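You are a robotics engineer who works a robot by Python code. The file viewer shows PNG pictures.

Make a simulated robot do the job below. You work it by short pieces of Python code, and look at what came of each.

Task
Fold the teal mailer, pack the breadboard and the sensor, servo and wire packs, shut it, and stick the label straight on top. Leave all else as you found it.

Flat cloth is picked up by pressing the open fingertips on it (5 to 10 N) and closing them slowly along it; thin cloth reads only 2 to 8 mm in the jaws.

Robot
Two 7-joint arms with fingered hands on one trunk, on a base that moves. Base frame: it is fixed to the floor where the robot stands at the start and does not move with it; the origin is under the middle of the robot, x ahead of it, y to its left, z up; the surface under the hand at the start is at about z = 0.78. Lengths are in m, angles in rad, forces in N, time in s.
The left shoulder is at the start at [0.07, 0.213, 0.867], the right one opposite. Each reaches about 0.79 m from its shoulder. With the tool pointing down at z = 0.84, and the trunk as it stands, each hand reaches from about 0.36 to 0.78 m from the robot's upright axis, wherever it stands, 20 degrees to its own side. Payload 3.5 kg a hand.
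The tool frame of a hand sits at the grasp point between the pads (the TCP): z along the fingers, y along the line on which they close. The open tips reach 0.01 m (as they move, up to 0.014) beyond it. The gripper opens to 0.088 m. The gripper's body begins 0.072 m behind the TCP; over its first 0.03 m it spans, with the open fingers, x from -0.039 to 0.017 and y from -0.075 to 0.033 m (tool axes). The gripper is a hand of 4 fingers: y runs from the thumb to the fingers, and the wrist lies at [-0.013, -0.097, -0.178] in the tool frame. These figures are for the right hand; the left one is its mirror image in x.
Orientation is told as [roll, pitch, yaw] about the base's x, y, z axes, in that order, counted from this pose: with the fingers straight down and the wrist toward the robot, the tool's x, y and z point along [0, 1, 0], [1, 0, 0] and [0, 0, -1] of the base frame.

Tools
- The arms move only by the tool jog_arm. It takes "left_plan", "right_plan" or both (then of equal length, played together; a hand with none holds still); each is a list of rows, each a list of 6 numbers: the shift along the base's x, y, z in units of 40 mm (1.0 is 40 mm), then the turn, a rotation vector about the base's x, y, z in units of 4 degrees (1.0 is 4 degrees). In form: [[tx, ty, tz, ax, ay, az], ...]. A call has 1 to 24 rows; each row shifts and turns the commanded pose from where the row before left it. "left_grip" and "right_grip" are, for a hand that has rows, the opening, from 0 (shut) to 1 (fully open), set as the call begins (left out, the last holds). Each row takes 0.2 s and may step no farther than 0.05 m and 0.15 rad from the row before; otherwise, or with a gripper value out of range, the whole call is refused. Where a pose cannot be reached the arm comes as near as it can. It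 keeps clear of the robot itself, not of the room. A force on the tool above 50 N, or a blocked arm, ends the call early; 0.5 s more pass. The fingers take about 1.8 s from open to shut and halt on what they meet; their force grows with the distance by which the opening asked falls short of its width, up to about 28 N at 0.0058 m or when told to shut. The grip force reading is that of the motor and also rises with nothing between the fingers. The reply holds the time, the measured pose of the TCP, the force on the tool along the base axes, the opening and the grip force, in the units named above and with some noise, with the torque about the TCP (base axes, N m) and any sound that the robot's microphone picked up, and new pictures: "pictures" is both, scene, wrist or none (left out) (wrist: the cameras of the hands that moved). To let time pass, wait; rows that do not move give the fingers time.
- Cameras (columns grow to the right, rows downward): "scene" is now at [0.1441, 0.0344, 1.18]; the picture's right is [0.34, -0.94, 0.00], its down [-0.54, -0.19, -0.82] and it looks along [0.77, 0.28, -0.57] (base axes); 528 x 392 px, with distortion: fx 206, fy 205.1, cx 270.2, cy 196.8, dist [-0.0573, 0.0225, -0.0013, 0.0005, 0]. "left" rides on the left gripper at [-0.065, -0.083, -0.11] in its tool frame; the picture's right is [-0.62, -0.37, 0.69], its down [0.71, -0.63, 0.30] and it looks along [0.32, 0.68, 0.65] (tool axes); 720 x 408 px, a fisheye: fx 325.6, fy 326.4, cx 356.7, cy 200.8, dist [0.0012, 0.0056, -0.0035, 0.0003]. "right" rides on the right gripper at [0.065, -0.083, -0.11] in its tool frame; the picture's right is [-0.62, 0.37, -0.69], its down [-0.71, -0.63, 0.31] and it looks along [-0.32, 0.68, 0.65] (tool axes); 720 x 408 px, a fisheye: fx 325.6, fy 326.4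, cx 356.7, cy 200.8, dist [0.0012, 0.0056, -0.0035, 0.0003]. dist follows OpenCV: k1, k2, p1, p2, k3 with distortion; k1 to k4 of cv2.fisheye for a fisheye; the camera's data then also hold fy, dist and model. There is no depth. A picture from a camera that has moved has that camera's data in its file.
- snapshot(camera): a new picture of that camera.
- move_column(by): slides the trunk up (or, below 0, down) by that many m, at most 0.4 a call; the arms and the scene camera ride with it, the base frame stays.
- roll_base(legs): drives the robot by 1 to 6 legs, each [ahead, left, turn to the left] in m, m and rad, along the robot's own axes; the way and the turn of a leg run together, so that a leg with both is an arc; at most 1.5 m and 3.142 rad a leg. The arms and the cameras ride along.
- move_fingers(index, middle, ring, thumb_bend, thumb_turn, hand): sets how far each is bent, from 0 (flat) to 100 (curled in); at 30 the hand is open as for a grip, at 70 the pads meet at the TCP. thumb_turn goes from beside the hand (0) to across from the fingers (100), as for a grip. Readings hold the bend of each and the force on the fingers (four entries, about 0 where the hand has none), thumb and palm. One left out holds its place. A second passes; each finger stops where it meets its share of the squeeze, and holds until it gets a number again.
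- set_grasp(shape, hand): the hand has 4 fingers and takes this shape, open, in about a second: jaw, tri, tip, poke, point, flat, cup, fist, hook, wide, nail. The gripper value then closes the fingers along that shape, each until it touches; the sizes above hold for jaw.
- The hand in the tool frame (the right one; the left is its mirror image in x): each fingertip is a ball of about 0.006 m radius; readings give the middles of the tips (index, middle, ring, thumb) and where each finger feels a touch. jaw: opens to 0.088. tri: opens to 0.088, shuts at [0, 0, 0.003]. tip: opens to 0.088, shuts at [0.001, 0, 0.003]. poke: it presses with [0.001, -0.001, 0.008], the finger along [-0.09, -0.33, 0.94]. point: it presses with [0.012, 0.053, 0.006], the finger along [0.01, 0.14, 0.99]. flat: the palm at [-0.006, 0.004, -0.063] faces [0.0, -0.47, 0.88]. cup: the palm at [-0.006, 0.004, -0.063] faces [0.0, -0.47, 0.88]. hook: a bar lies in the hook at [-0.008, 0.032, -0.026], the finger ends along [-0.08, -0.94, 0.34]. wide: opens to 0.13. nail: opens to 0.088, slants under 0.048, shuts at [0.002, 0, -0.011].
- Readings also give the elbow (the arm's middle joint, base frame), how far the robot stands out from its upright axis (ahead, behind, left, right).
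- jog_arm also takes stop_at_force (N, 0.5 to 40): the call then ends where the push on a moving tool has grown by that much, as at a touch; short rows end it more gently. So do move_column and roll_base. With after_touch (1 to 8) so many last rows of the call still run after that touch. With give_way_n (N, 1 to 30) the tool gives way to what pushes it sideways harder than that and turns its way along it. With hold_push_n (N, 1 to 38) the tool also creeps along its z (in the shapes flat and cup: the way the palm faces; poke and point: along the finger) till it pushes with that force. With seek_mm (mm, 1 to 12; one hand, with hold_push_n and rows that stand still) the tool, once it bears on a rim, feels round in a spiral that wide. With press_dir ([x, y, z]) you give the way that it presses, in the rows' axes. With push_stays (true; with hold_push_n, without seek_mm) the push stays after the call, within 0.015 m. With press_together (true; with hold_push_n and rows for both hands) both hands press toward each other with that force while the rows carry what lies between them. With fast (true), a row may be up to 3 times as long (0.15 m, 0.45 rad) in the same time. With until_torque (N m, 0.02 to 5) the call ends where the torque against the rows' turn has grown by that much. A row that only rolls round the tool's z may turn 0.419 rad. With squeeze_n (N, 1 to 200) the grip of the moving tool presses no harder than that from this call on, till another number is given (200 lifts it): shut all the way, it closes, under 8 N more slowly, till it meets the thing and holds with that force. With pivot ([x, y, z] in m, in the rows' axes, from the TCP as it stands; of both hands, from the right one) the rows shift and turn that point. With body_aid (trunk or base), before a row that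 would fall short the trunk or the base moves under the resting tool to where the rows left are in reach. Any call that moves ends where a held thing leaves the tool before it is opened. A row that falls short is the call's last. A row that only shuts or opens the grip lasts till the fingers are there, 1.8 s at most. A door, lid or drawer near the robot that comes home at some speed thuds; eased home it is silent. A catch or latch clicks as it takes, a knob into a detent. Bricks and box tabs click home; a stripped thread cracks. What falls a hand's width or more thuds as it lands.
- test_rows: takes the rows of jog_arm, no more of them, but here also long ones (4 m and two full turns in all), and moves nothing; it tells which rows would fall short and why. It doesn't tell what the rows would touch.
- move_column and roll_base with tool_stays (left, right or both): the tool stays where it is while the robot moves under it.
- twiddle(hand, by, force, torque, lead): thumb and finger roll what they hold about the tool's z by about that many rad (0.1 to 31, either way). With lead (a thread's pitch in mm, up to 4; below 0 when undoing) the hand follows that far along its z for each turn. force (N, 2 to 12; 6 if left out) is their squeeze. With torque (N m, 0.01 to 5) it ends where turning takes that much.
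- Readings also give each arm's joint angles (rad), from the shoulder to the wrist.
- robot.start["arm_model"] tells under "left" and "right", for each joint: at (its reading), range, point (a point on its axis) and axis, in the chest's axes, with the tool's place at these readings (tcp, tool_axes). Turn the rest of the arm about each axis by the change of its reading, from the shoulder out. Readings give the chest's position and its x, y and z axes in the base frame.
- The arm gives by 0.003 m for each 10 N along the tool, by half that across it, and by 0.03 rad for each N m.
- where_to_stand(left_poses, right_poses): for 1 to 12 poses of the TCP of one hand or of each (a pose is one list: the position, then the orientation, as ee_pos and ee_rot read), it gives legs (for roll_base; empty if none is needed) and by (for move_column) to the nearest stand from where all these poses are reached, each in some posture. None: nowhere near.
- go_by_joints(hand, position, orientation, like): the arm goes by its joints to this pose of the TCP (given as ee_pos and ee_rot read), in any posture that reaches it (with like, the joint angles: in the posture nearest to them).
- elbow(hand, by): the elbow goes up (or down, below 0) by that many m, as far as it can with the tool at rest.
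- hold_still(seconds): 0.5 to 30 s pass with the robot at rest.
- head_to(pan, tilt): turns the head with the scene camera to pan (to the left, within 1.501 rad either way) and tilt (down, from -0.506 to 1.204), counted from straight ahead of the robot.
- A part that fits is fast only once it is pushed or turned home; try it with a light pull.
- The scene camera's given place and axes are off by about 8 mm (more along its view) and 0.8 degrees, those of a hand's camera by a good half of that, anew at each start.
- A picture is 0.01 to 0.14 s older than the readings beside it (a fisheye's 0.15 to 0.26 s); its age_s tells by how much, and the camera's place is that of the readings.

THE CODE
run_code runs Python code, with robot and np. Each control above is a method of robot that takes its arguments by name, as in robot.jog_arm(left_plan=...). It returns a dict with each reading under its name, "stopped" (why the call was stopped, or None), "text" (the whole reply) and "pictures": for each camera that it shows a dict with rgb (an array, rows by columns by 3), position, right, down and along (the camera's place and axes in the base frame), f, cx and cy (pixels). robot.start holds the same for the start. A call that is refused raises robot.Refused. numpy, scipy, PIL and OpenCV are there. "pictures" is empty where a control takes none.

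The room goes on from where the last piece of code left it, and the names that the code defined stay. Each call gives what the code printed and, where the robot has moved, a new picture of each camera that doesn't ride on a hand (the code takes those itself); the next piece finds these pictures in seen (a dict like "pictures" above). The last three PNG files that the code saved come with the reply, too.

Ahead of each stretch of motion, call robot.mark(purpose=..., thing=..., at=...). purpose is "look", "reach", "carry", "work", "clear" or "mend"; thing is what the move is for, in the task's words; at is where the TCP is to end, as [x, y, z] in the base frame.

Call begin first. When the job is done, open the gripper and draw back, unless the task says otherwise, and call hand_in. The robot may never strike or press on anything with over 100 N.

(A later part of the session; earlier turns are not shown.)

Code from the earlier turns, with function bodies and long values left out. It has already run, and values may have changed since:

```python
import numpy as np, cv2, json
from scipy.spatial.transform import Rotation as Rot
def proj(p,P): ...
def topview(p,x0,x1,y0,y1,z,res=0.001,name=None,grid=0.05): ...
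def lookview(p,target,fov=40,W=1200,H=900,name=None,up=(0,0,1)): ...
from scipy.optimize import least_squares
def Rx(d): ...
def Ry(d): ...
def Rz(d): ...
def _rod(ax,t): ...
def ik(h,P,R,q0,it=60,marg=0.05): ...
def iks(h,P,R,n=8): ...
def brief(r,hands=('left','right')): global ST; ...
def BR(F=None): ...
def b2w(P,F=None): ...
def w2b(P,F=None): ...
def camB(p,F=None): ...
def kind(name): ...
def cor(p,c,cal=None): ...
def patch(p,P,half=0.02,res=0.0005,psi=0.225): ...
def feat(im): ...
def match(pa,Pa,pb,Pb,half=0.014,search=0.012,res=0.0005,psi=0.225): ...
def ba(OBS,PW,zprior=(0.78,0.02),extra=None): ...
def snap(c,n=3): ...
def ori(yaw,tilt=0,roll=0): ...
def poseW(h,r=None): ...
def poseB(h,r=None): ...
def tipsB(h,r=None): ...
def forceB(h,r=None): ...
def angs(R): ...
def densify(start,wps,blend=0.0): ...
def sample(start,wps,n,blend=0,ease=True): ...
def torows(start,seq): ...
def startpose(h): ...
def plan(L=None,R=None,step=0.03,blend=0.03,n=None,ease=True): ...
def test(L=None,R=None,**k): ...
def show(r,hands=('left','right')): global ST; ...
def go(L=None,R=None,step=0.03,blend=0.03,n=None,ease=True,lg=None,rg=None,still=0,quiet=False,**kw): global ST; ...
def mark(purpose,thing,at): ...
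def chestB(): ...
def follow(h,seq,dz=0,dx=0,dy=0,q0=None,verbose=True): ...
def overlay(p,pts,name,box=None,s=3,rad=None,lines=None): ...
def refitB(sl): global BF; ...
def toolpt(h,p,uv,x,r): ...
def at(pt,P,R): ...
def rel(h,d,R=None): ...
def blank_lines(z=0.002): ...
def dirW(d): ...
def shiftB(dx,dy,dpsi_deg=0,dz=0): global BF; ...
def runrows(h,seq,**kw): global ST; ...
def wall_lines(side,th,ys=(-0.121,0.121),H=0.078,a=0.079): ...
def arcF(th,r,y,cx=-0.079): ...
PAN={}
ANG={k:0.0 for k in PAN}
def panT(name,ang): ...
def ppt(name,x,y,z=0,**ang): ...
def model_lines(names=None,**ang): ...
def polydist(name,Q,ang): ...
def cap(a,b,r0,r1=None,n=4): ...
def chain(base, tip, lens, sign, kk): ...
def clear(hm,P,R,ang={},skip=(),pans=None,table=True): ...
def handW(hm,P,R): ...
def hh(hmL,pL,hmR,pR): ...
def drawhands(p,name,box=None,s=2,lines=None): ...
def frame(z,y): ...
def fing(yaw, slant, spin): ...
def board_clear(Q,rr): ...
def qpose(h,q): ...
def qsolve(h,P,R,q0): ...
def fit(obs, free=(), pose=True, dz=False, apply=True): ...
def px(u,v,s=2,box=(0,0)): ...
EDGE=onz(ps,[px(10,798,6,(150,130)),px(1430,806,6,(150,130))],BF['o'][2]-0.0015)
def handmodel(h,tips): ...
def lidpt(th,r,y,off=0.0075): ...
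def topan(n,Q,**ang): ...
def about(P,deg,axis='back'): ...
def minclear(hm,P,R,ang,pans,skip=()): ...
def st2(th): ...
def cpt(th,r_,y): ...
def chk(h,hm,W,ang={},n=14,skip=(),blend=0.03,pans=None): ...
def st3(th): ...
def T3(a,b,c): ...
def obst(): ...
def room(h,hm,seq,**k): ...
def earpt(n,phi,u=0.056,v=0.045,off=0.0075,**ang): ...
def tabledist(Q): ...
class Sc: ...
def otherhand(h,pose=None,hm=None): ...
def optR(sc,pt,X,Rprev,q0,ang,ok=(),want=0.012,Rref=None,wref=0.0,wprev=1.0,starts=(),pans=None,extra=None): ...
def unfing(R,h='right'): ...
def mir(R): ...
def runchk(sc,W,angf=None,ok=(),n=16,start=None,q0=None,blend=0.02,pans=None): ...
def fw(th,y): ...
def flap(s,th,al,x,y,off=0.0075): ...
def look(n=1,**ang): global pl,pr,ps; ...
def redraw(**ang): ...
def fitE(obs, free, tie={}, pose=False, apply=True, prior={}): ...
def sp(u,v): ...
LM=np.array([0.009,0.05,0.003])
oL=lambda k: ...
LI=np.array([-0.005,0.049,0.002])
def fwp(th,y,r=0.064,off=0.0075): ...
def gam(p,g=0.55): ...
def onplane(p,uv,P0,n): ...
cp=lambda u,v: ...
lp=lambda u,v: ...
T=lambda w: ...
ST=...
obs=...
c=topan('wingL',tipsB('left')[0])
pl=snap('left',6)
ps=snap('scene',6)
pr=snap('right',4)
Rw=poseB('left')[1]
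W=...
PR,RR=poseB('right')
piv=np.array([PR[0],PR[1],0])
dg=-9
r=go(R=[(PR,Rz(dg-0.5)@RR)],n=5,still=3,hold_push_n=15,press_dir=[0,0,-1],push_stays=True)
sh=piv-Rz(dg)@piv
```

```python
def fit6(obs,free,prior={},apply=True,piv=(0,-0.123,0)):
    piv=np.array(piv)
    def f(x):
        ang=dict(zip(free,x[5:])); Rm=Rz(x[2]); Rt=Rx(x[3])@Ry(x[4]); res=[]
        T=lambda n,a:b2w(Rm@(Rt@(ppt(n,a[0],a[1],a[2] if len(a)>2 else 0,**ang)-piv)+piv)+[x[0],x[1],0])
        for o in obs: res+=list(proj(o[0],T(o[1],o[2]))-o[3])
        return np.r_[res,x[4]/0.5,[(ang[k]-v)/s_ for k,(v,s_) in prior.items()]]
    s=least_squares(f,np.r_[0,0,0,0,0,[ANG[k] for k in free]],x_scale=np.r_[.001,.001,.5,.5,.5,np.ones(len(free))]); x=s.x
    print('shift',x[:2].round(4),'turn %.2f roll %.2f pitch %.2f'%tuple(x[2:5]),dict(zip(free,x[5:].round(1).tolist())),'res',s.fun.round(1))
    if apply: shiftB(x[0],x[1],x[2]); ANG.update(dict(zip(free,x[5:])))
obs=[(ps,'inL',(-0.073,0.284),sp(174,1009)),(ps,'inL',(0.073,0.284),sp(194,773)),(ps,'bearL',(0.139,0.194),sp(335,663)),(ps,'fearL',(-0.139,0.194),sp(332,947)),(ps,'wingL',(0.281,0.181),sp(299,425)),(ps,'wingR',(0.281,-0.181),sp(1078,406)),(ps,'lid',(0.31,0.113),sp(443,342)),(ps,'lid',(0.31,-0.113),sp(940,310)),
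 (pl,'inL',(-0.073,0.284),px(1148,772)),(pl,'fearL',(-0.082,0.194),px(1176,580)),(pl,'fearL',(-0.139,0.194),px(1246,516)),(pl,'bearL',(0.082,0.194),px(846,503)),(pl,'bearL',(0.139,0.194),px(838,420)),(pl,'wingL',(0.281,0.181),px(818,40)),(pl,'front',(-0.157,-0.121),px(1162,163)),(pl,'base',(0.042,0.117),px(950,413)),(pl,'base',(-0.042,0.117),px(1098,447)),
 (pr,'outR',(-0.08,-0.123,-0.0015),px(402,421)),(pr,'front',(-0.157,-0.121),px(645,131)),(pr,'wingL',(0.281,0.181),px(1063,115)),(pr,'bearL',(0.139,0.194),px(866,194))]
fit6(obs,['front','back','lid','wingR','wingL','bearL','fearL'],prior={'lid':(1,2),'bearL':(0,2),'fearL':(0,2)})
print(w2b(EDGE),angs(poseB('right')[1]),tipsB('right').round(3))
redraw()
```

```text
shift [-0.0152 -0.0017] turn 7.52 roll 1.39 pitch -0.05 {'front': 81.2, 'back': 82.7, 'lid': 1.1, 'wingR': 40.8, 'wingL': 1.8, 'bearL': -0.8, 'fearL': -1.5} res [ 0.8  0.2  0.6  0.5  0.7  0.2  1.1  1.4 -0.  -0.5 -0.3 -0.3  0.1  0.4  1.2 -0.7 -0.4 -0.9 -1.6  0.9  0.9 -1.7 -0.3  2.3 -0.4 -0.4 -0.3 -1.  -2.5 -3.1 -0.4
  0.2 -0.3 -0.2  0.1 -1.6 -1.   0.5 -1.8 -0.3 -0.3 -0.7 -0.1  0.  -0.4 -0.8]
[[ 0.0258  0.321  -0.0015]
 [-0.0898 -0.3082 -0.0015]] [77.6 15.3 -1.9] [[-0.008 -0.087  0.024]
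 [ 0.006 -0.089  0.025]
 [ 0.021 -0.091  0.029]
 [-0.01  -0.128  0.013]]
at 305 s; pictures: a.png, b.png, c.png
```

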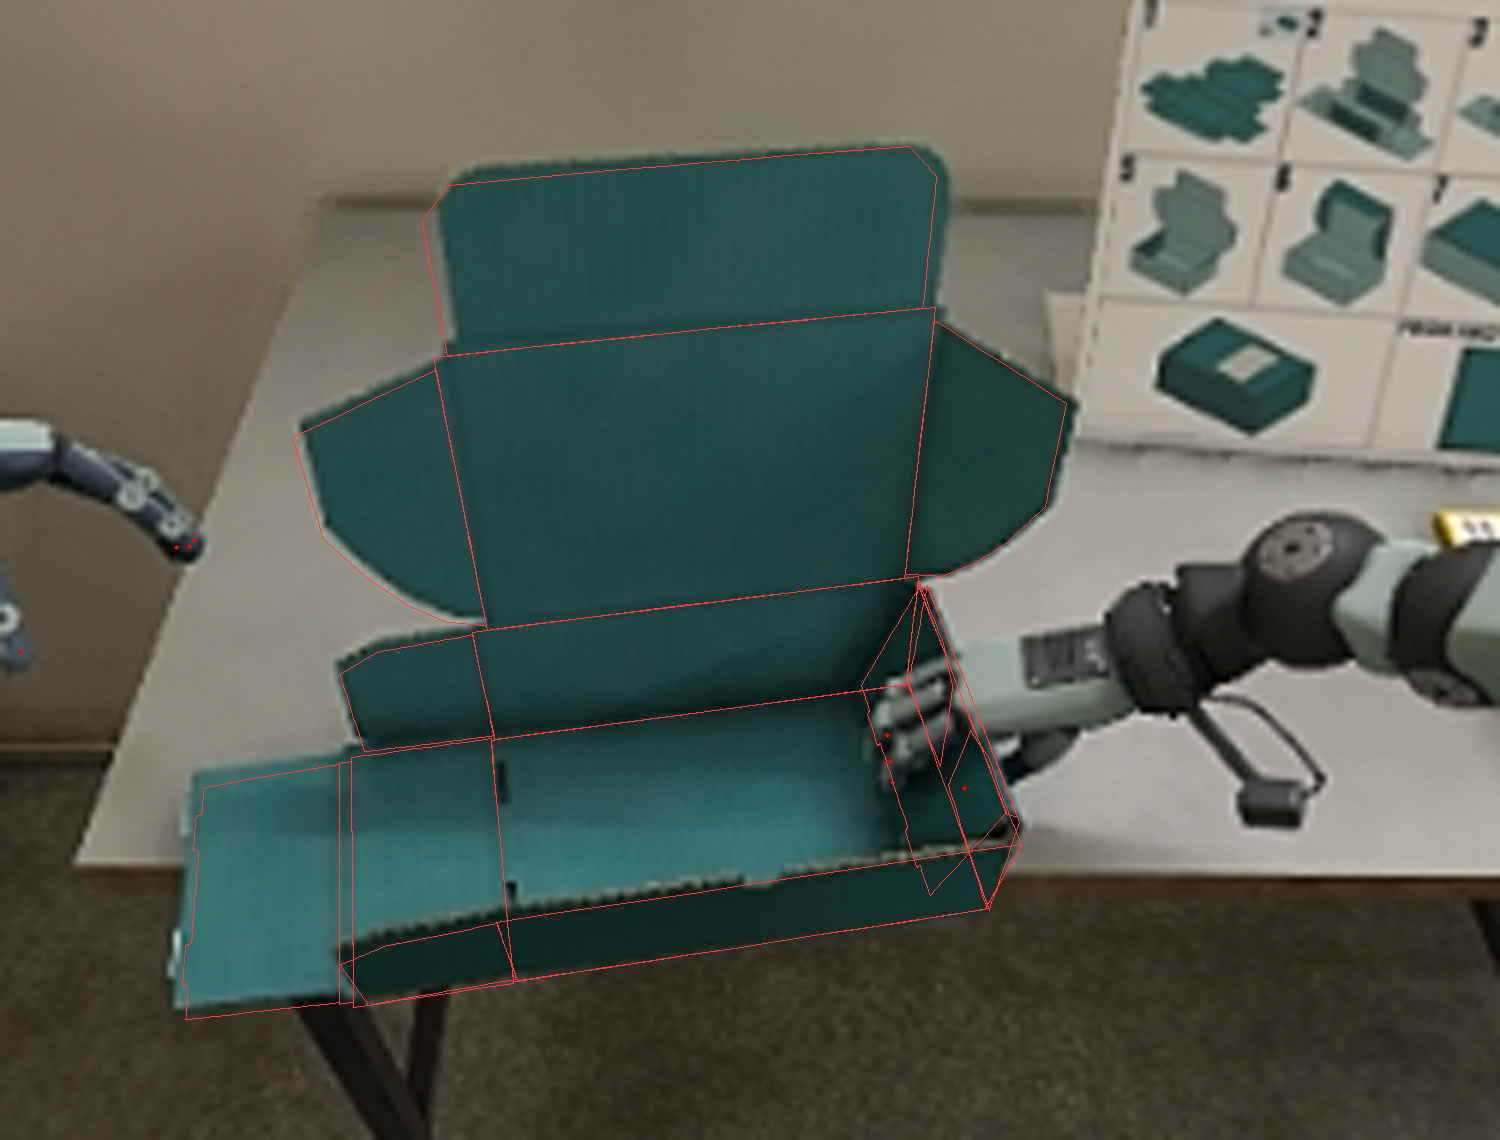

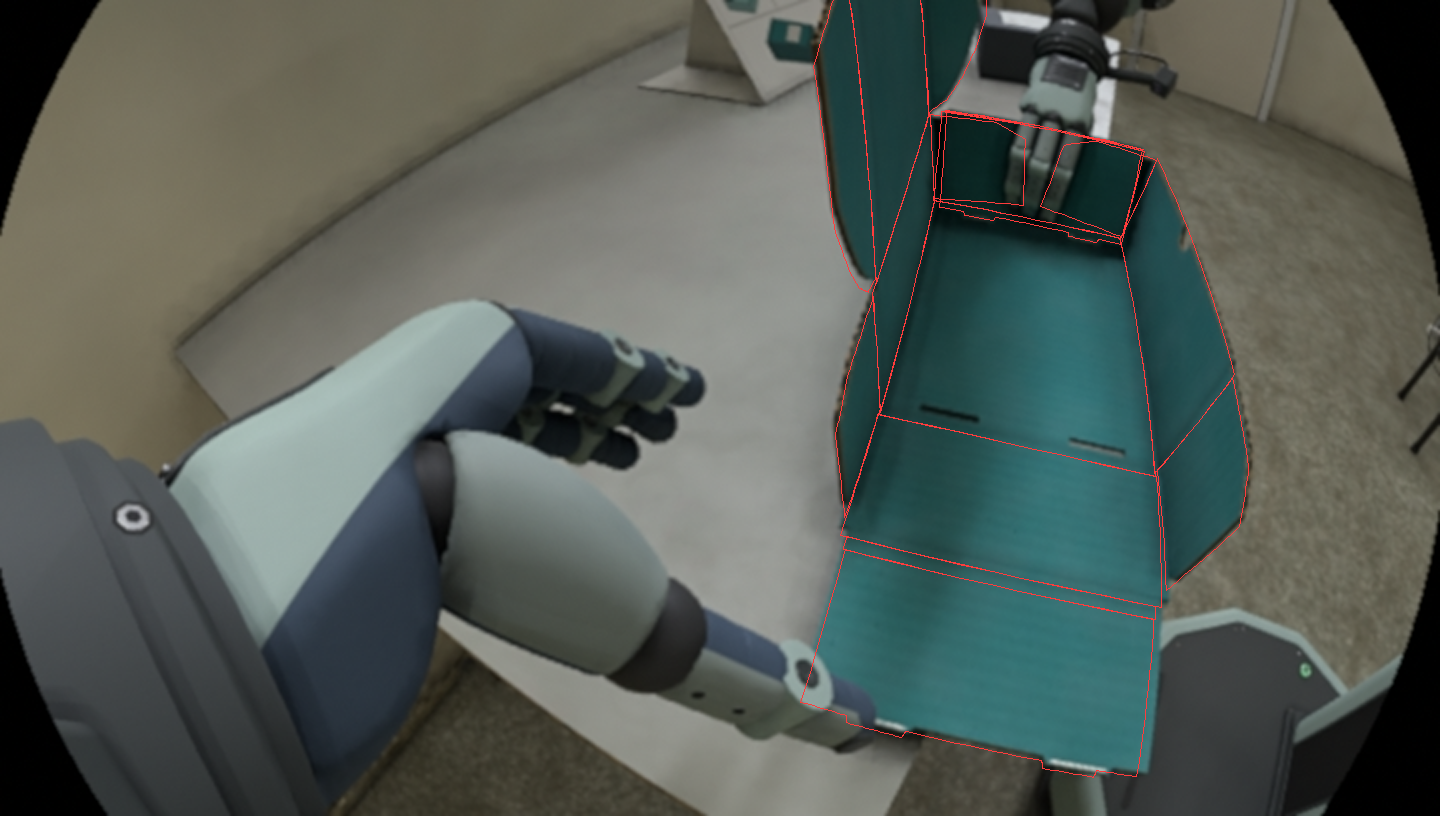

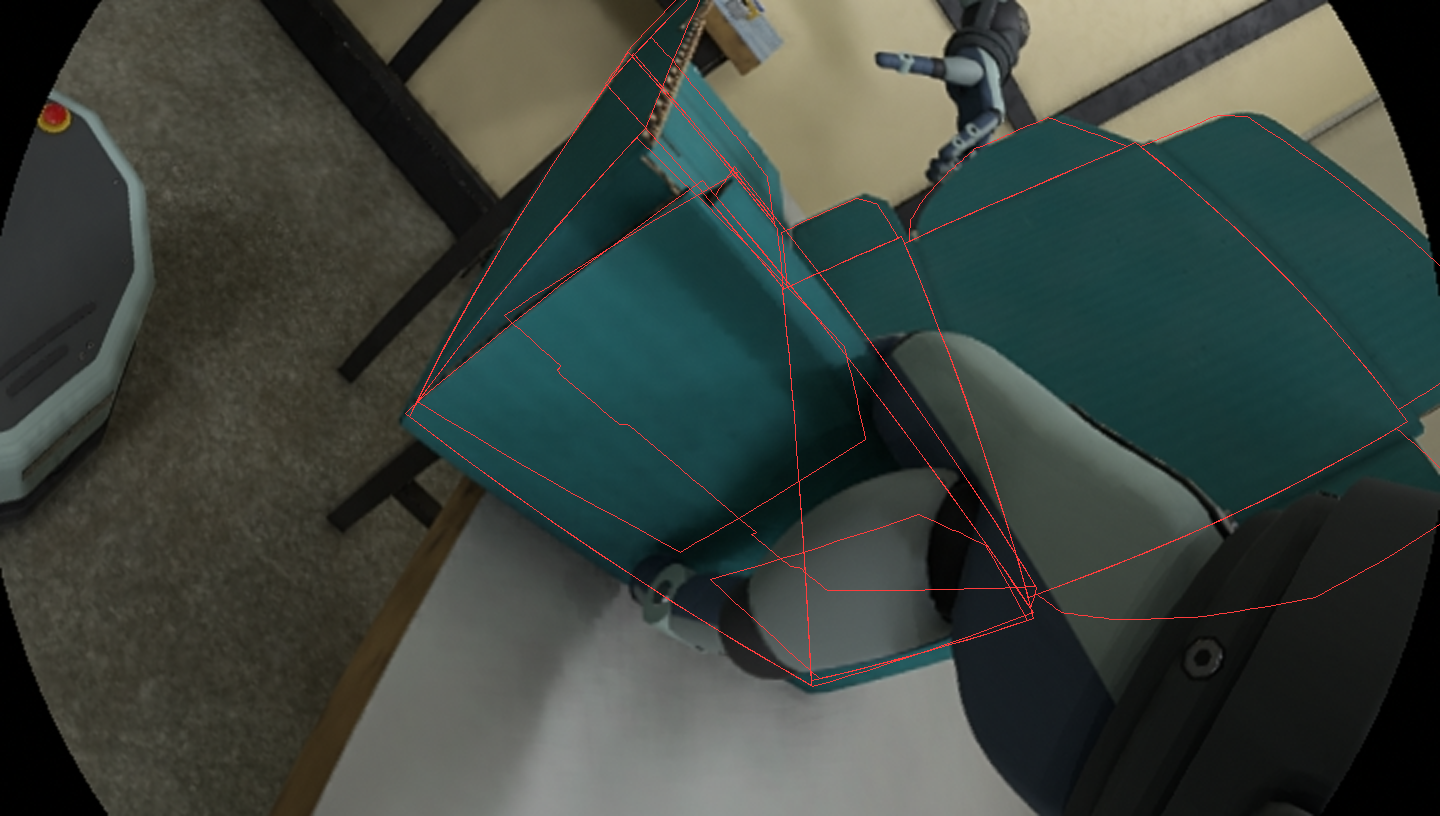

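```python
hmL=handmodel('left',ST['left_fingertips']); scL=Sc('left',hmL,otherhand('right')); qL=np.array(ST['left_joint angles'])
DZ=np.array([0,0,0.006])
tipsok=lambda n:[(k,n) for k in ('idxtip','midtip','ringtip')]
for name,pt,st in (('mid',LM,ori(-30,0,-45)),):
    Rp=st; q=qL; KB=[]
    for phi in (-18,10,40,70,95,120,143):
        X=earpt('bearL',phi,u=0.054,v=0.040,off=0.009)
        Rp,q,info=optR(scL,pt,X,Rp,q,dict(bearL=max(phi,0)),ok=[('midtip','bearL')],want=0.008,wprev=0.7); KB.append((phi,X,Rp)); print(phi,X.round(3),angs(Rp),info)
```

```text
-18 [0.109 0.17  0.036] [-30.  -0. -45.] (np.float64(0.0), np.float64(0.0), 1.0, 4, [(10.8, 'bearL', 'idxtip'), (23.7, 'table', 'ringtip')])
10 [0.084 0.176 0.04 ] [-14.4 -28.4 -60.1] (np.float64(2.3), np.float64(0.0), 0.92, 4, [(1.5, 'bearL', 'idxtip'), (23.9, 'outL', 'ringtip')])
40 [0.056 0.168 0.043] [-13.3 -40.6 -75.3] (np.float64(1.2), np.float64(0.0001), 0.83, 4, [(2.5, 'bearL', 'idxtip'), (24.9, 'outL', 'ring')])
70 [0.037 0.148 0.046] [-12.3 -44.  -92.4] (np.float64(1.0), np.float64(0.0), 0.64, 4, [(3.0, 'bearL', 'idxtip'), (22.6, 'outL', 'ring')])
95 [0.03  0.125 0.047] [ -11.5  -42.  -106.1] (np.float64(0.8), np.float64(0.0), 0.52, 4, [(3.2, 'bearL', 'ringtip'), (16.8, 'outL', 'ring')])
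120 [0.033 0.102 0.046] [  -9.1  -37.3 -117.4] (np.float64(0.8), np.float64(0.0), 0.51, 4, [(3.2, 'bearL', 'idxtip'), (7.7, 'outL', 'palm')])
143 [0.045 0.083 0.045] [  -7.1  -18.2 -102.9] (np.float64(1.6), np.float64(0.0001), 0.65, 4, [(1.7, 'bearL', 'idxtip'), (7.2, 'outL', 'palm')])
at 305 s; pictures: none, as the robot has not moved
```

```python
def fz(az,sl,spn):
    # tool z along azimuth az, sl below level; spn turns tool y from 'up' towards the left of the pointing way
    return Rz(az)@Ry(sl)@Rx(-spn)@frame([1,0,0],[0,0,1])
print(fz(-90,0,90).round(2))
q=qL; WB=[]
for phi,o in ((-20,(-100,28,95)),(10,(-98,28,98)),(40,(-95,28,104)),(70,(-90,28,110)),(95,(-85,28,114)),(120,(-78,28,116)),(143,(-72,28,116))):
    X=earpt('bearL',phi,u=0.052,v=0.050,off=0.0085); P,R=at(LI,X,fz(*o)); WB.append((P+DZ,R))
    q,e,mg,D=scL.ev(P,R,q,dict(bearL=max(phi,0)),tipsok('bearL')); 
    print(phi,X.round(3),round(e,4),mg.min().round(2),mg.argmin()+1,scL.worst(D,3),[round(float(topan('bearL',P+R@np.array(t),bearL=max(phi,0))[2])*1000,1) if False else 0 for t in []])
```

```text
[[ 0.  1.  0.]
 [ 0.  0. -1.]
 [-1.  0.  0.]]
-20 [0.111 0.167 0.046] 0.0 0.79 4 [(17.4, 'table', 'ringtip'), (20.2, 'bearL', 'idx'), (32.1, 'outL', 'ringtip')] []
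10 [0.085 0.174 0.05 ] 0.0 0.63 4 [(4.7, 'bearL', 'idx'), (19.6, 'outL', 'ringtip'), (20.9, 'table', 'ringtip')] []
40 [0.059 0.166 0.053] 0.0 0.45 4 [(9.6, 'bearL', 'idx'), (23.1, 'outL', 'ringtip'), (24.6, 'table', 'ringtip')] []
70 [0.04  0.147 0.055] 0.0001 0.31 4 [(12.3, 'bearL', 'idx'), (26.3, 'outL', 'ringtip'), (27.8, 'table', 'ringtip')] []
95 [0.033 0.125 0.056] 0.0 0.26 4 [(12.8, 'bearL', 'idx'), (27.7, 'outL', 'ringtip'), (28.1, 'front', 'thumbtip')] []
120 [0.036 0.102 0.056] 0.0 0.26 4 [(12.0, 'bearL', 'idx'), (27.7, 'base', 'ringtip'), (28.9, 'outL', 'ringtip')] []
143 [0.048 0.085 0.054] 0.0 0.32 4 [(10.0, 'bearL', 'idx'), (26.3, 'base', 'ringtip'), (27.8, 'table', 'ringtip')] []
at 305 s; pictures: none, as the robot has not moved
```

```python
W0=[at(LI,[0.128,0.205,0.075],fz(-102,32,96)),WB[0]]
runchk(scL,W0,{},n=10)
mark('reach','teal mailer (back-left ear)',W0[-1][0])
r=go(L=W0,step=0.03,blend=0.02)
mark('work','teal mailer (fold the back-left ear in)',WB[-1][0])
r=go(L=WB[1:],step=0.02,blend=0.008,still=3); show(r,['right'])
look(1,bearL=143)
```

```text
left worst (16.5, 'bearL', 'idxtip') | clr [68.6, 66.2, 64.4, 63.1, 54.6, 46.7, 40.0, 30.6, 21.1, 16.5] | jm 0.78 err 0.0
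t=308.1 stopped=None
  left [0.0609 0.1765 0.0535] [ -7.3  -4.6 -61.6] F [0.1 0.9 0. ] w 0.088 ff [0.1, 0.0, 0.1, 0.0, 0.1, 0.1] elb [-0.2   0.51  0.29]
  >> right_touch: [-, [-0.01, 0.0309, 0.0042], [-0.025, 0.0243, -0.0586], [0.0011, -0.0037, 0.0029]]
  >> left joints allow a turn about the tool's z of: [1.396, -2.618]
t=311.4 stopped=None
  left [0.0033 0.0618 0.078 ] [ 31.1 -22.8 -59.2] F [0.1 0.8 0.6] w 0.087 ff [0.7, 0.0, 0.1, 0.1, 0.1, 0.0] elb [-0.14  0.39  0.36]
  >> left_touch: [[-0.0081, 0.053, 0.0061], -, -, -]
  >> right_touch: [-, [-0.0103, 0.0291, 0.0038], [-0.0262, 0.0231, -0.0594], [0.0, -0.0033, 0.0028]]
  >> left joints allow a turn about the tool's z of: [0.175, -3.316]
t=311.4 stopped=None
  right [-0.0096 -0.1215  0.0175] [77.3 15.2 -1.9] F [-1.2 -1.2 16.1] w 0.0351 ff [0.0, 1.5, 7.4, 0.0, 4.3, 8.4] elb [-0.26 -0.3   0.35]
  >> left_touch: [[-0.0081, 0.053, 0.0061], -, -, -]
  >> right_touch: [-, [-0.0103, 0.0291, 0.0038], [-0.0262, 0.0231, -0.0594], [0.0, -0.0033, 0.0028]]
  >> left joints allow a turn about the tool's z of: [0.175, -3.316]
at 311 s; pictures: scene, a.png, b.png, c.png
```

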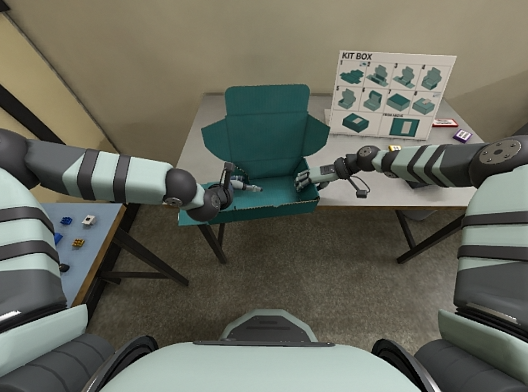

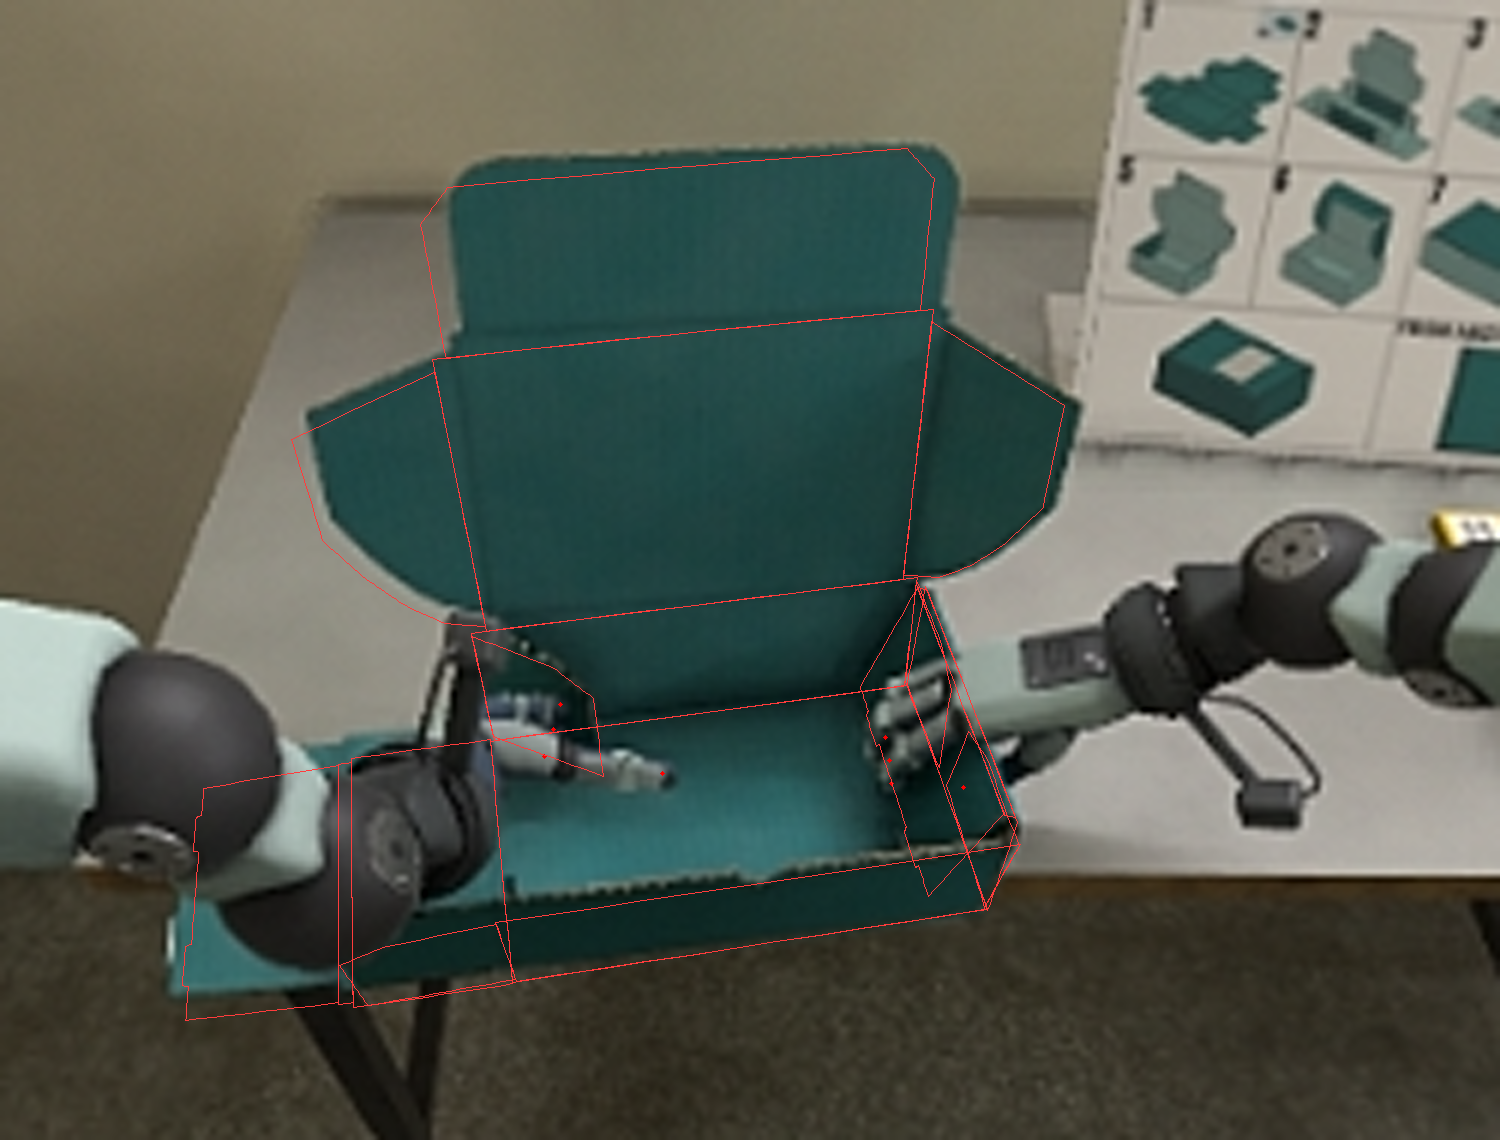

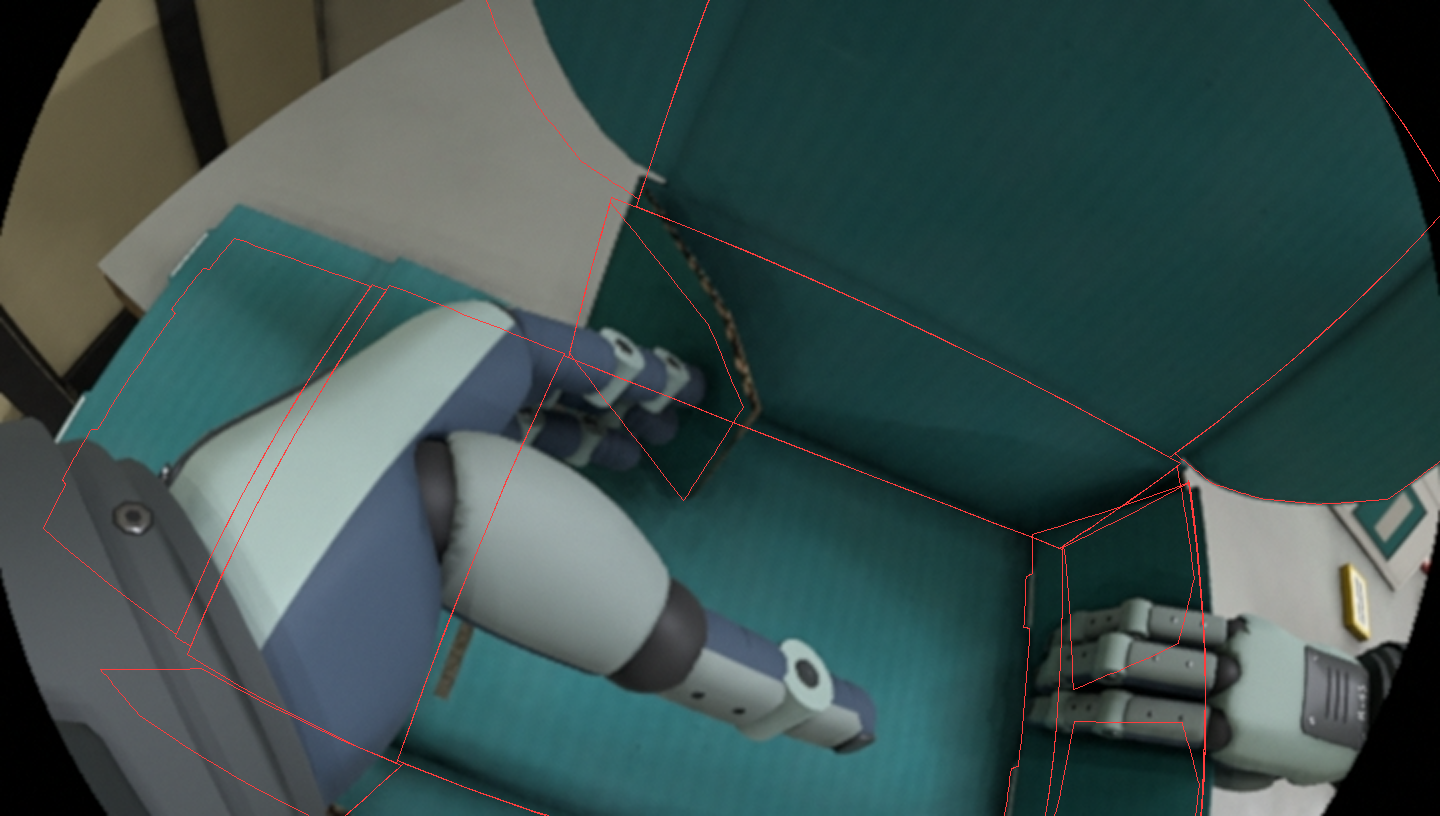

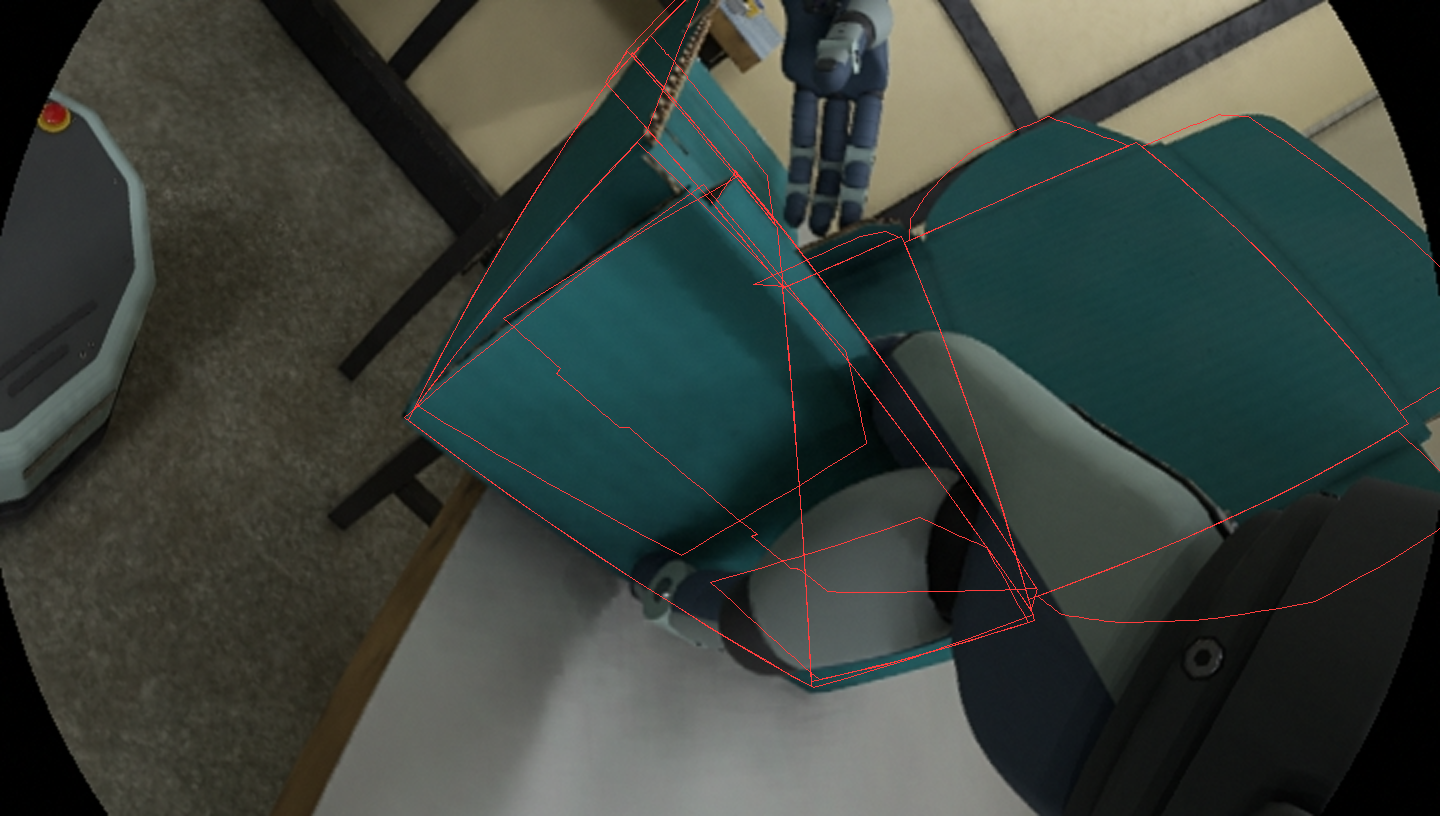

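```python
ANG['bearL']=145
obs=[(ps,'inL',(-0.073,0.284),sp(171,996)),(ps,'wingL',(0.281,0.181),sp(305,414)),(ps,'wingR',(0.281,-0.181),sp(1083,405)),(ps,'lid',(0.31,0.113),sp(450,335)),(ps,'lid',(0.31,-0.113),sp(947,308)),
 (pl,'inL',(0.073,0.284),px(238,205)),(pl,'outL',(0.08,0.202),px(400,257)),(pl,'bearL',(0.139,0.194),px(759,410)),(pl,'back',(0.157,0.121),px(641,178)),(pl,'base',(-0.042,0.117),px(455,662)),(pl,'lid',(0.157,-0.113),px(1182,458)),
 (pr,'outR',(-0.08,-0.123,-0.0015),px(404,418)),(pr,'front',(-0.157,-0.121),px(648,131)),(pr,'wingL',(0.281,0.181),px(1085,114))]
fit6(obs,['front','back','lid','wingR','wingL','bearL'],prior={'lid':(1,1),'wingL':(2,2)})
ANG['bearL']=82
scL=Sc('left',hmL,otherhand('right')); q=np.array(ST['left_joint angles']); DZ=np.array([0,0,0.008]); WF=[]
for phi,o in ((-20,(-62,30,70)),(10,(-62,30,70)),(40,(-68,28,74)),(70,(-78,28,80)),(95,(-88,28,86)),(120,(-98,28,90)),(143,(-106,28,92))):
    X=earpt('fearL',phi,u=0.052,v=0.050,off=0.0085); P,R=at(LI,X,fz(*o)); WF.append((P+DZ,R))
    q,e,mg,D=scL.ev(P,R,q,dict(fearL=max(phi,0)),tipsok('fearL')); 
    print(phi,X.round(3),round(e,4),mg.min().round(2),mg.argmin()+1,scL.worst(D,3),[round(float(topan('fearL',P+R@np.array(t),fearL=max(phi,0))[2])*1000,1) for t in ST['left_fingertips']])
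```

```text
shift [ 0.0002 -0.002 ] turn -0.56 roll 2.91 pitch 1.11 {'front': 80.3, 'back': 83.8, 'lid': 0.2, 'wingR': 41.8, 'wingL': 3.2, 'bearL': 138.1} res [ 0.4 -0.5  1.6 -1.3  0.7  0.6  2.  -0.7  2.5 -0.1 -2.7 -0.5 -2.4  1.2 -0.8 -2.   0.5 -0.6  1.2 -3.8 -2.6  3.7 -2.4  1.2 -1.   1.1 -5.2  1.4  2.2 -0.8  0.6]
-20 [-0.113  0.167  0.045] 0.0413 0.02 4 [(18.2, 'fearL', 'mid'), (31.9, 'outL', 'ringtip'), (37.5, 'brL', 'ringtip')] [-27.3, -25.3, -27.6, -119.9]
10 [-0.087  0.174  0.049] 0.0257 0.02 2 [(4.4, 'fearL', 'mid'), (21.6, 'outL', 'ringtip'), (23.8, 'brL', 'ringtip')] [-9.7, -9.3, -13.5, -96.9]
40 [-0.061  0.166  0.054] 0.0089 0.02 2 [(9.0, 'fearL', 'idx'), (24.5, 'outL', 'ringtip'), (29.4, 'brL', 'ringtip')] [-8.7, -12.6, -20.8, -69.1]
70 [-0.042  0.147  0.057] 0.0 0.02 2 [(11.5, 'fearL', 'idx'), (27.0, 'outL', 'ringtip'), (38.9, 'brL', 'ring')] [-7.8, -14.3, -24.3, -33.7]
95 [-0.036  0.125  0.058] 0.0396 0.02 2 [(12.6, 'fearL', 'idx'), (27.8, 'outL', 'ringtip'), (32.0, 'base', 'ringtip')] [-7.2, -14.3, -23.9, -2.9]
120 [-0.039  0.102  0.058] 0.0882 0.02 2 [(12.8, 'fearL', 'idx'), (27.1, 'base', 'ringtip'), (27.5, 'outL', 'ringtip')] [-6.7, -13.2, -21.2, 25.2]
143 [-0.05   0.085  0.056] 0.0427 0.02 2 [(11.9, 'fearL', 'idx'), (25.2, 'base', 'ringtip'), (31.2, 'outL', 'ring')] [-6.4, -11.8, -17.4, 48.8]
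at 311 s; pictures: none, as the robot has not moved
```

```python
SHL=[[-0.005,0.006,0.003],[0.009,0.006,0.003],[0.023,0.006,0],[0,-0.007,0.003]]; hmLs=handmodel('left',SHL)
def unfz(R):
    e=Rot.from_matrix(R@frame([1,0,0],[0,0,1]).T).as_euler('ZYX',degrees=True); return np.round([e[0],e[1],-e[2]])
q0=np.array([1.8,0.6,0.7,2.0,-0.3,0.2,-1.4]); print(np.round(ST['left_joint angles'],2))
for nm,hm,pt,off,st in (('open',hmL,LI,0.0085,fz(-80,55,30)),('shut',hmLs,np.array([0,0,0.002]),0.012,fz(-75,45,20))):
    scL.sethm(hm); Rp=st; q=q0
    for phi in (-20,10,40,70,95,120,143):
        X=earpt('fearL',phi,u=0.052,v=0.052,off=off)
        Rp,q,info=optR(scL,pt,X,Rp,q,dict(fearL=max(phi,0)),ok=tipsok('fearL')+([('thumbtip','fearL')] if nm=='shut' else []),want=0.009,wprev=0.7); print(nm,phi,unfz(Rp),info)
```

```text
[1.98 0.59 0.95 2.2  0.65 0.78 1.08]
open -20 [-89.  61.  19.] (np.float64(3.0), np.float64(0.0), 0.26, 4, [(-0.8, 'fearL', 'mid'), (39.0, 'outL', 'ringtip')])
open 10 [-83.  61.   3.] (np.float64(2.5), np.float64(0.0), 0.42, 4, [(-0.3, 'fearL', 'mid'), (17.1, 'inL', 'thumbtip')])
open 40 [-114.   67.   14.] (np.float64(3.0), np.float64(0.0), 0.81, 4, [(-0.7, 'fearL', 'mid'), (11.3, 'inL', 'thumbtip')])
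open 70 [-84.  54.  27.] (np.float64(1.9), np.float64(0.0), 0.37, 4, [(5.8, 'fearL', 'mid'), (8.7, 'inL', 'thumbtip')])
open 95 [-89.  50.  38.] (np.float64(0.1), np.float64(0.0), 0.38, 4, [(8.0, 'fearL', 'idx'), (8.9, 'outL', 'thumbtip')])
open 120 [-91.  48.  40.] (np.float64(0.0), np.float64(0.0), 0.39, 4, [(8.6, 'fearL', 'idx'), (11.8, 'outL', 'thumbtip')])
open 143 [-97.  45.  45.] (np.float64(0.0), np.float64(0.0), 0.4, 4, [(8.3, 'fearL', 'idx'), (22.8, 'outL', 'thumbtip')])
shut -20 [-47.  27. -13.] (np.float64(1.1), np.float64(0.0), 0.24, 4, [(6.8, 'fearL', 'ring'), (41.7, 'front', 'idxtip')])
shut 10 [-40.  19. -34.] (np.float64(0.6), np.float64(0.0), 0.24, 5, [(6.5, 'fearL', 'mid'), (38.8, 'outL', 'thumbtip')])
shut 40 [-40.  18. -35.] (np.float64(0.0), np.float64(0.0), 0.25, 5, [(8.9, 'fearL', 'mid'), (39.0, 'front', 'idxtip')])
shut 70 [-46.  16. -35.] (np.float64(0.0), np.float64(0.0), 0.25, 5, [(8.3, 'fearL', 'idx'), (24.3, 'inL', 'wrist')])
shut 95 [-64.  17. -30.] (np.float64(0.4), np.float64(0.0), 0.26, 5, [(7.0, 'fearL', 'idx'), (9.0, 'inL', 'wrist')])
shut 120 [-83.  23. -12.] (np.float64(0.6), np.float64(0.0), 0.33, 5, [(6.4, 'fearL', 'idx'), (8.7, 'inL', 'cam')])
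shut 143 [-98.  26.   4.] (np.float64(0.4), np.float64(0.0001), 0.42, 5, [(6.8, 'fearL', 'idx'), (8.9, 'inL', 'wrist')])
at 311 s; pictures: none, as the robot has not moved
```

```python
scL.sethm(hmL); LT=np.array(ST['left_fingertips'])
def lead(R,n,tips=None,k=0.002,**ang):
    tips=LT[:3] if tips is None else tips; nz=panT(n,ang)[0][:,2]; d=(tips@R.T)@nz; w=np.exp((d-d.max())/k); p=(w[:,None]*tips).sum(0)/w.sum(); return p+(d.max()-(R@p)@nz)*(R.T@nz)
DZ=np.array([0,0,0.011]); WF=[]; q=q0
for phi,o,off in ((-22,(-102,66,0),0.009),(10,(-102,66,0),0.009),(40,(-102,66,3),0.009),(70,(-102,64,8),0.009),(95,(-102,61,14),0.0085),(120,(-103,58,22),0.008),(143,(-105,54,30),0.0075)):
    R=fz(*o); X=earpt('fearL',phi,u=0.052,v=0.054,off=off); P,R=at(lead(R,'fearL',fearL=phi),X,R); WF.append((P+DZ,R))
    q,e,mg,D=scL.ev(P,R,q,dict(fearL=max(phi,0)),tipsok('fearL')); 
    print(phi,X.round(3),round(e,4),mg.min().round(2),mg.argmin()+1,scL.worst(D,3),[np.round(topan('fearL',P+R@np.array(t),fearL=max(phi,0))[1:]*1000).tolist() for t in LT[:3]])
W0=[at(LI,earpt('bearL',phi,u=0.052,v=0.052,off=0.0085)+[0,0,0.008],fz(*o)) for phi,o in ((118,(-78,30,114)),(92,(-86,34,106)),(66,(-92,42,92)))]
W0+=[at(LI,[0.0,0.175,0.115],fz(-98,54,55)),at(LI,[-0.09,0.178,0.122],fz(-102,63,18)),(WF[0][0]+[-0.003,0.002,0.03],WF[0][1]),WF[0]]
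W0s=[(P-DZ,R) for P,R in W0]; q=np.array(ST['left_joint angles'])
for P,R in sample(startpose('left'),W0s[:3],5): q=scL.ev(P,R,q,{})[0]
runchk(scL,W0s[3:],{},n=20,start=W0s[2],q0=q); test(L=W0)
```

```text
-22 [-0.116  0.166  0.049] 0.0 0.46 4 [(11.9, 'fearL', 'ring'), (38.4, 'inL', 'thumbtip'), (43.6, 'front', 'ring')] [[173.0, -56.0], [167.0, -43.0], [166.0, -28.0]]
10 [-0.088  0.174  0.053] 0.0 0.57 4 [(-3.8, 'fearL', 'ring'), (14.3, 'inL', 'thumbtip'), (45.8, 'front', 'ringtip')] [[175.0, -38.0], [172.0, -24.0], [173.0, -9.0]]
40 [-0.062  0.167  0.058] 0.0 0.63 4 [(-2.3, 'fearL', 'ring'), (9.4, 'inL', 'thumbtip'), (40.9, 'front', 'midtip')] [[159.0, -35.0], [164.0, -21.0], [173.0, -9.0]]
70 [-0.043  0.147  0.061] 0.0 0.66 4 [(0.5, 'fearL', 'ring'), (10.9, 'inL', 'thumbtip'), (27.0, 'brL', 'thumbtip')] [[148.0, -22.0], [160.0, -14.0], [174.0, -9.0]]
95 [-0.036  0.125  0.062] 0.0 0.7 4 [(4.3, 'fearL', 'mid'), (10.4, 'inL', 'thumbtip'), (10.9, 'brL', 'thumbtip')] [[161.0, -10.0], [176.0, -9.0], [191.0, -12.0]]
120 [-0.04   0.102  0.062] 0.0 0.68 4 [(6.0, 'fearL', 'idx'), (7.5, 'outL', 'thumbtip'), (14.2, 'brL', 'thumbtip')] [[172.0, -8.0], [185.0, -14.0], [196.0, -25.0]]
143 [-0.051  0.084  0.06 ] 0.0 0.6 4 [(3.1, 'outL', 'thumbtip'), (6.9, 'fearL', 'idx'), (28.7, 'brL', 'thumb')] [[173.0, -8.0], [181.0, -19.0], [186.0, -32.0]]
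left worst (10.7, 'fearL', 'ring') | clr [16.1, 17.7, 19.2, 17.8, 16.7, 18.9, 25.7, 35.5, 41.9, 46.2, 50.9, 49.1, 40.2, 34.8, 28.4, 18.4, 12.0, 16.3, 15.5, 10.7] | jm 0.34 err 0.0
27 rows: every row is in reach
left fingertips at the last pose, as now bent (base frame): [[0.248, 0.699, 0.839], [0.262, 0.699, 0.84], [0.275, 0.703, 0.843], [0.235, 0.787, 0.801]]
at 311 s; pictures: scene
```

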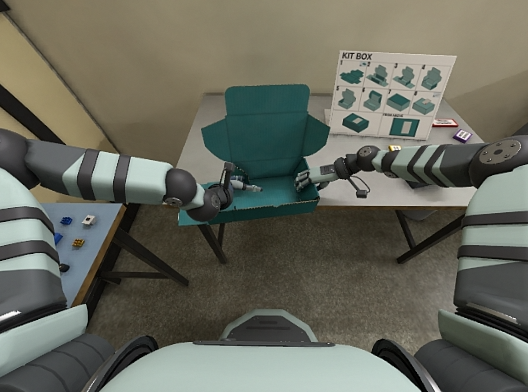

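```python
import inspect,time
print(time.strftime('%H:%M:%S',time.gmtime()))
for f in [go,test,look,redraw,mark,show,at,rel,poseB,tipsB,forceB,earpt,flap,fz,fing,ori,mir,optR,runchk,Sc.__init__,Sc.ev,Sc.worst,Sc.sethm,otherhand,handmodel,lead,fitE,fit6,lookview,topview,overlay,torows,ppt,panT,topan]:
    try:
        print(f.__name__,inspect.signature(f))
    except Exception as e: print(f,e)
print(ANG); print(DZ if 'DZ' in globals() else None)
print(list(PAN.keys()))
for k,v in PAN.items(): print(k,v)
for w in W0: print('W0',np.round(w[0],4),np.round(unfz(w[1]),1))
for w in WF: print('WF',np.round(w[0],4),np.round(unfz(w[1]),1))
look('s89')
```

```text
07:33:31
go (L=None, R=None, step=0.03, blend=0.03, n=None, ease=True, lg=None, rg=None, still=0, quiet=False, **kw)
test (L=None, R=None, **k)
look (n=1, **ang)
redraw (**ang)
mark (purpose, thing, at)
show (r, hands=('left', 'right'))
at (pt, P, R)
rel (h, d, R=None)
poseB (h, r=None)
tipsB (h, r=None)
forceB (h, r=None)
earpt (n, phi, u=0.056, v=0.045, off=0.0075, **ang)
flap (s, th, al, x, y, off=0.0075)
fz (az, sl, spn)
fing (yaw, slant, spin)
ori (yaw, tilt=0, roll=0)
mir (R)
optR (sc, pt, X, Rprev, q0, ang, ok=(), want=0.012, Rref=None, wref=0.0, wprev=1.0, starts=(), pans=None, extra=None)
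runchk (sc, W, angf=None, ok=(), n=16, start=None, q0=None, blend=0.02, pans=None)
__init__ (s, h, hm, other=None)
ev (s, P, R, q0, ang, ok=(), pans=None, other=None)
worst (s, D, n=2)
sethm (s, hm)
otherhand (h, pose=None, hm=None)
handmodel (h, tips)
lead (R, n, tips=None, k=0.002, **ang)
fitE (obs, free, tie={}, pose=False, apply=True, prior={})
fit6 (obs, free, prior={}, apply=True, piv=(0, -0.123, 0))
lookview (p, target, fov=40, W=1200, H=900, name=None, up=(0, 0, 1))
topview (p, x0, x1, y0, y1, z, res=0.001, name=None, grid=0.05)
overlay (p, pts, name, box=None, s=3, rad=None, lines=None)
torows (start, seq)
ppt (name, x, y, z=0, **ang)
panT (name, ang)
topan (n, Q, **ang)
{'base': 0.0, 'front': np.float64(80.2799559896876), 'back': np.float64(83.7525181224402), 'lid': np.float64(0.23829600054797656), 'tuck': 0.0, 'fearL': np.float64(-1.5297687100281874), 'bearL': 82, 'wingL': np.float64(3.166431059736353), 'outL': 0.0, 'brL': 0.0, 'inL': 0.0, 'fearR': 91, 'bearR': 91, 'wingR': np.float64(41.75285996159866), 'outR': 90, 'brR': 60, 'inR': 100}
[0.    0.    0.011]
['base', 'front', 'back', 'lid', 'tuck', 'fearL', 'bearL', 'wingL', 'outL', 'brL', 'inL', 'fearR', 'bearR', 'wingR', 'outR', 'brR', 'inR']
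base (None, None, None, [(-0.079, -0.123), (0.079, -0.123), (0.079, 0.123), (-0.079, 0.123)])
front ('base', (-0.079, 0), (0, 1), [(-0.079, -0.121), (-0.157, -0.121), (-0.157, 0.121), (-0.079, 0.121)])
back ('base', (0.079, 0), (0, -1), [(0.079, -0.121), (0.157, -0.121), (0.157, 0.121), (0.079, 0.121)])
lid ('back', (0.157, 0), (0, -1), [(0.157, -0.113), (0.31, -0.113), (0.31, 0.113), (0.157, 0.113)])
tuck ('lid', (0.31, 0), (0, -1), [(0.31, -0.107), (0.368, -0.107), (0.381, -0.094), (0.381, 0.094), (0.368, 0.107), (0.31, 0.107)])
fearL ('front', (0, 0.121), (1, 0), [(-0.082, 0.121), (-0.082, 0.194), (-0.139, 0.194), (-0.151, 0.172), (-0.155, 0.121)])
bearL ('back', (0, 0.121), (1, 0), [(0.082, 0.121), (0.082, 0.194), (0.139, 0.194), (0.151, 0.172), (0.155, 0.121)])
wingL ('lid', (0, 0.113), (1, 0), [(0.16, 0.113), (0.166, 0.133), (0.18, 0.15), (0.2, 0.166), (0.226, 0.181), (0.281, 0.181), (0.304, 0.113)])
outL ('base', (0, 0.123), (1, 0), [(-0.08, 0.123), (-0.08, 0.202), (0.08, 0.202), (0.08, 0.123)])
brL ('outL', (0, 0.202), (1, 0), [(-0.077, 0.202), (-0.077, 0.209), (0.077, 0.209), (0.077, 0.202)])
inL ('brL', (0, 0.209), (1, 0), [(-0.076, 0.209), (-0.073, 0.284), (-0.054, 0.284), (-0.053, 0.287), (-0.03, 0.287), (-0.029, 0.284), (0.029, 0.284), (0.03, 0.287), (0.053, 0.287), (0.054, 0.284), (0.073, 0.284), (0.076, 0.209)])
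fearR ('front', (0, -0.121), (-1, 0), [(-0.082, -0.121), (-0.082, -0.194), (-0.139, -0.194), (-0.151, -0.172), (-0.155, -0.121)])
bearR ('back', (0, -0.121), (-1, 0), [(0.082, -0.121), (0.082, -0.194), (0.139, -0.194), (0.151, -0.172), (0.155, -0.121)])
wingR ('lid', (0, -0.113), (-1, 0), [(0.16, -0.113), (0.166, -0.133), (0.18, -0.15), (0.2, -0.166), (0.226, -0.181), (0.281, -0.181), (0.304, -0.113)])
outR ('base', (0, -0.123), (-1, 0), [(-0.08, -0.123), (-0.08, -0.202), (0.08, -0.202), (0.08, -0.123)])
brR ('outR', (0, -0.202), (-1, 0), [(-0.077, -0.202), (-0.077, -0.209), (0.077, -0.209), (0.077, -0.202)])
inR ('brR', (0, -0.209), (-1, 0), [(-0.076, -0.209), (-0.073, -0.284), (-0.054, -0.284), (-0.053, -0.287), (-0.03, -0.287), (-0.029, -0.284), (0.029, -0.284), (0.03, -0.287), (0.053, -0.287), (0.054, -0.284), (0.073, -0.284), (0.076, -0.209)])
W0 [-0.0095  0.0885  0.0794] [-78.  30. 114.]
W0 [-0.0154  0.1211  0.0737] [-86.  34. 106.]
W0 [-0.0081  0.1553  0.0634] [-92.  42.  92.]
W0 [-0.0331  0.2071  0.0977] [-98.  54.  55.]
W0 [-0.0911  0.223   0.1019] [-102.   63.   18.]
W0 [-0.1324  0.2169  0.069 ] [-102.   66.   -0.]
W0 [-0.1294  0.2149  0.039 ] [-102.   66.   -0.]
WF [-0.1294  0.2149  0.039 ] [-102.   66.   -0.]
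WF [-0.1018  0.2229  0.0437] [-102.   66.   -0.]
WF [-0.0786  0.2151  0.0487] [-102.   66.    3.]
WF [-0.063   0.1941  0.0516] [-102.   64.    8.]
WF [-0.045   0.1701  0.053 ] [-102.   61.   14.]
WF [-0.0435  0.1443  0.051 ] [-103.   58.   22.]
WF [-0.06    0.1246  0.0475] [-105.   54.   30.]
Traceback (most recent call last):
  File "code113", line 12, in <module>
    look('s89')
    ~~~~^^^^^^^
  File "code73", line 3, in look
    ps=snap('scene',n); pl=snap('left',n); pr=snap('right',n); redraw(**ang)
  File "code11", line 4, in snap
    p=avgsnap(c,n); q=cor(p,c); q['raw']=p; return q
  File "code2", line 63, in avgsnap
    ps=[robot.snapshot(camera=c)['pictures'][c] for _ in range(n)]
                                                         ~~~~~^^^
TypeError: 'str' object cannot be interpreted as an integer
at 311 s; pictures: none, as the robot has not moved
```

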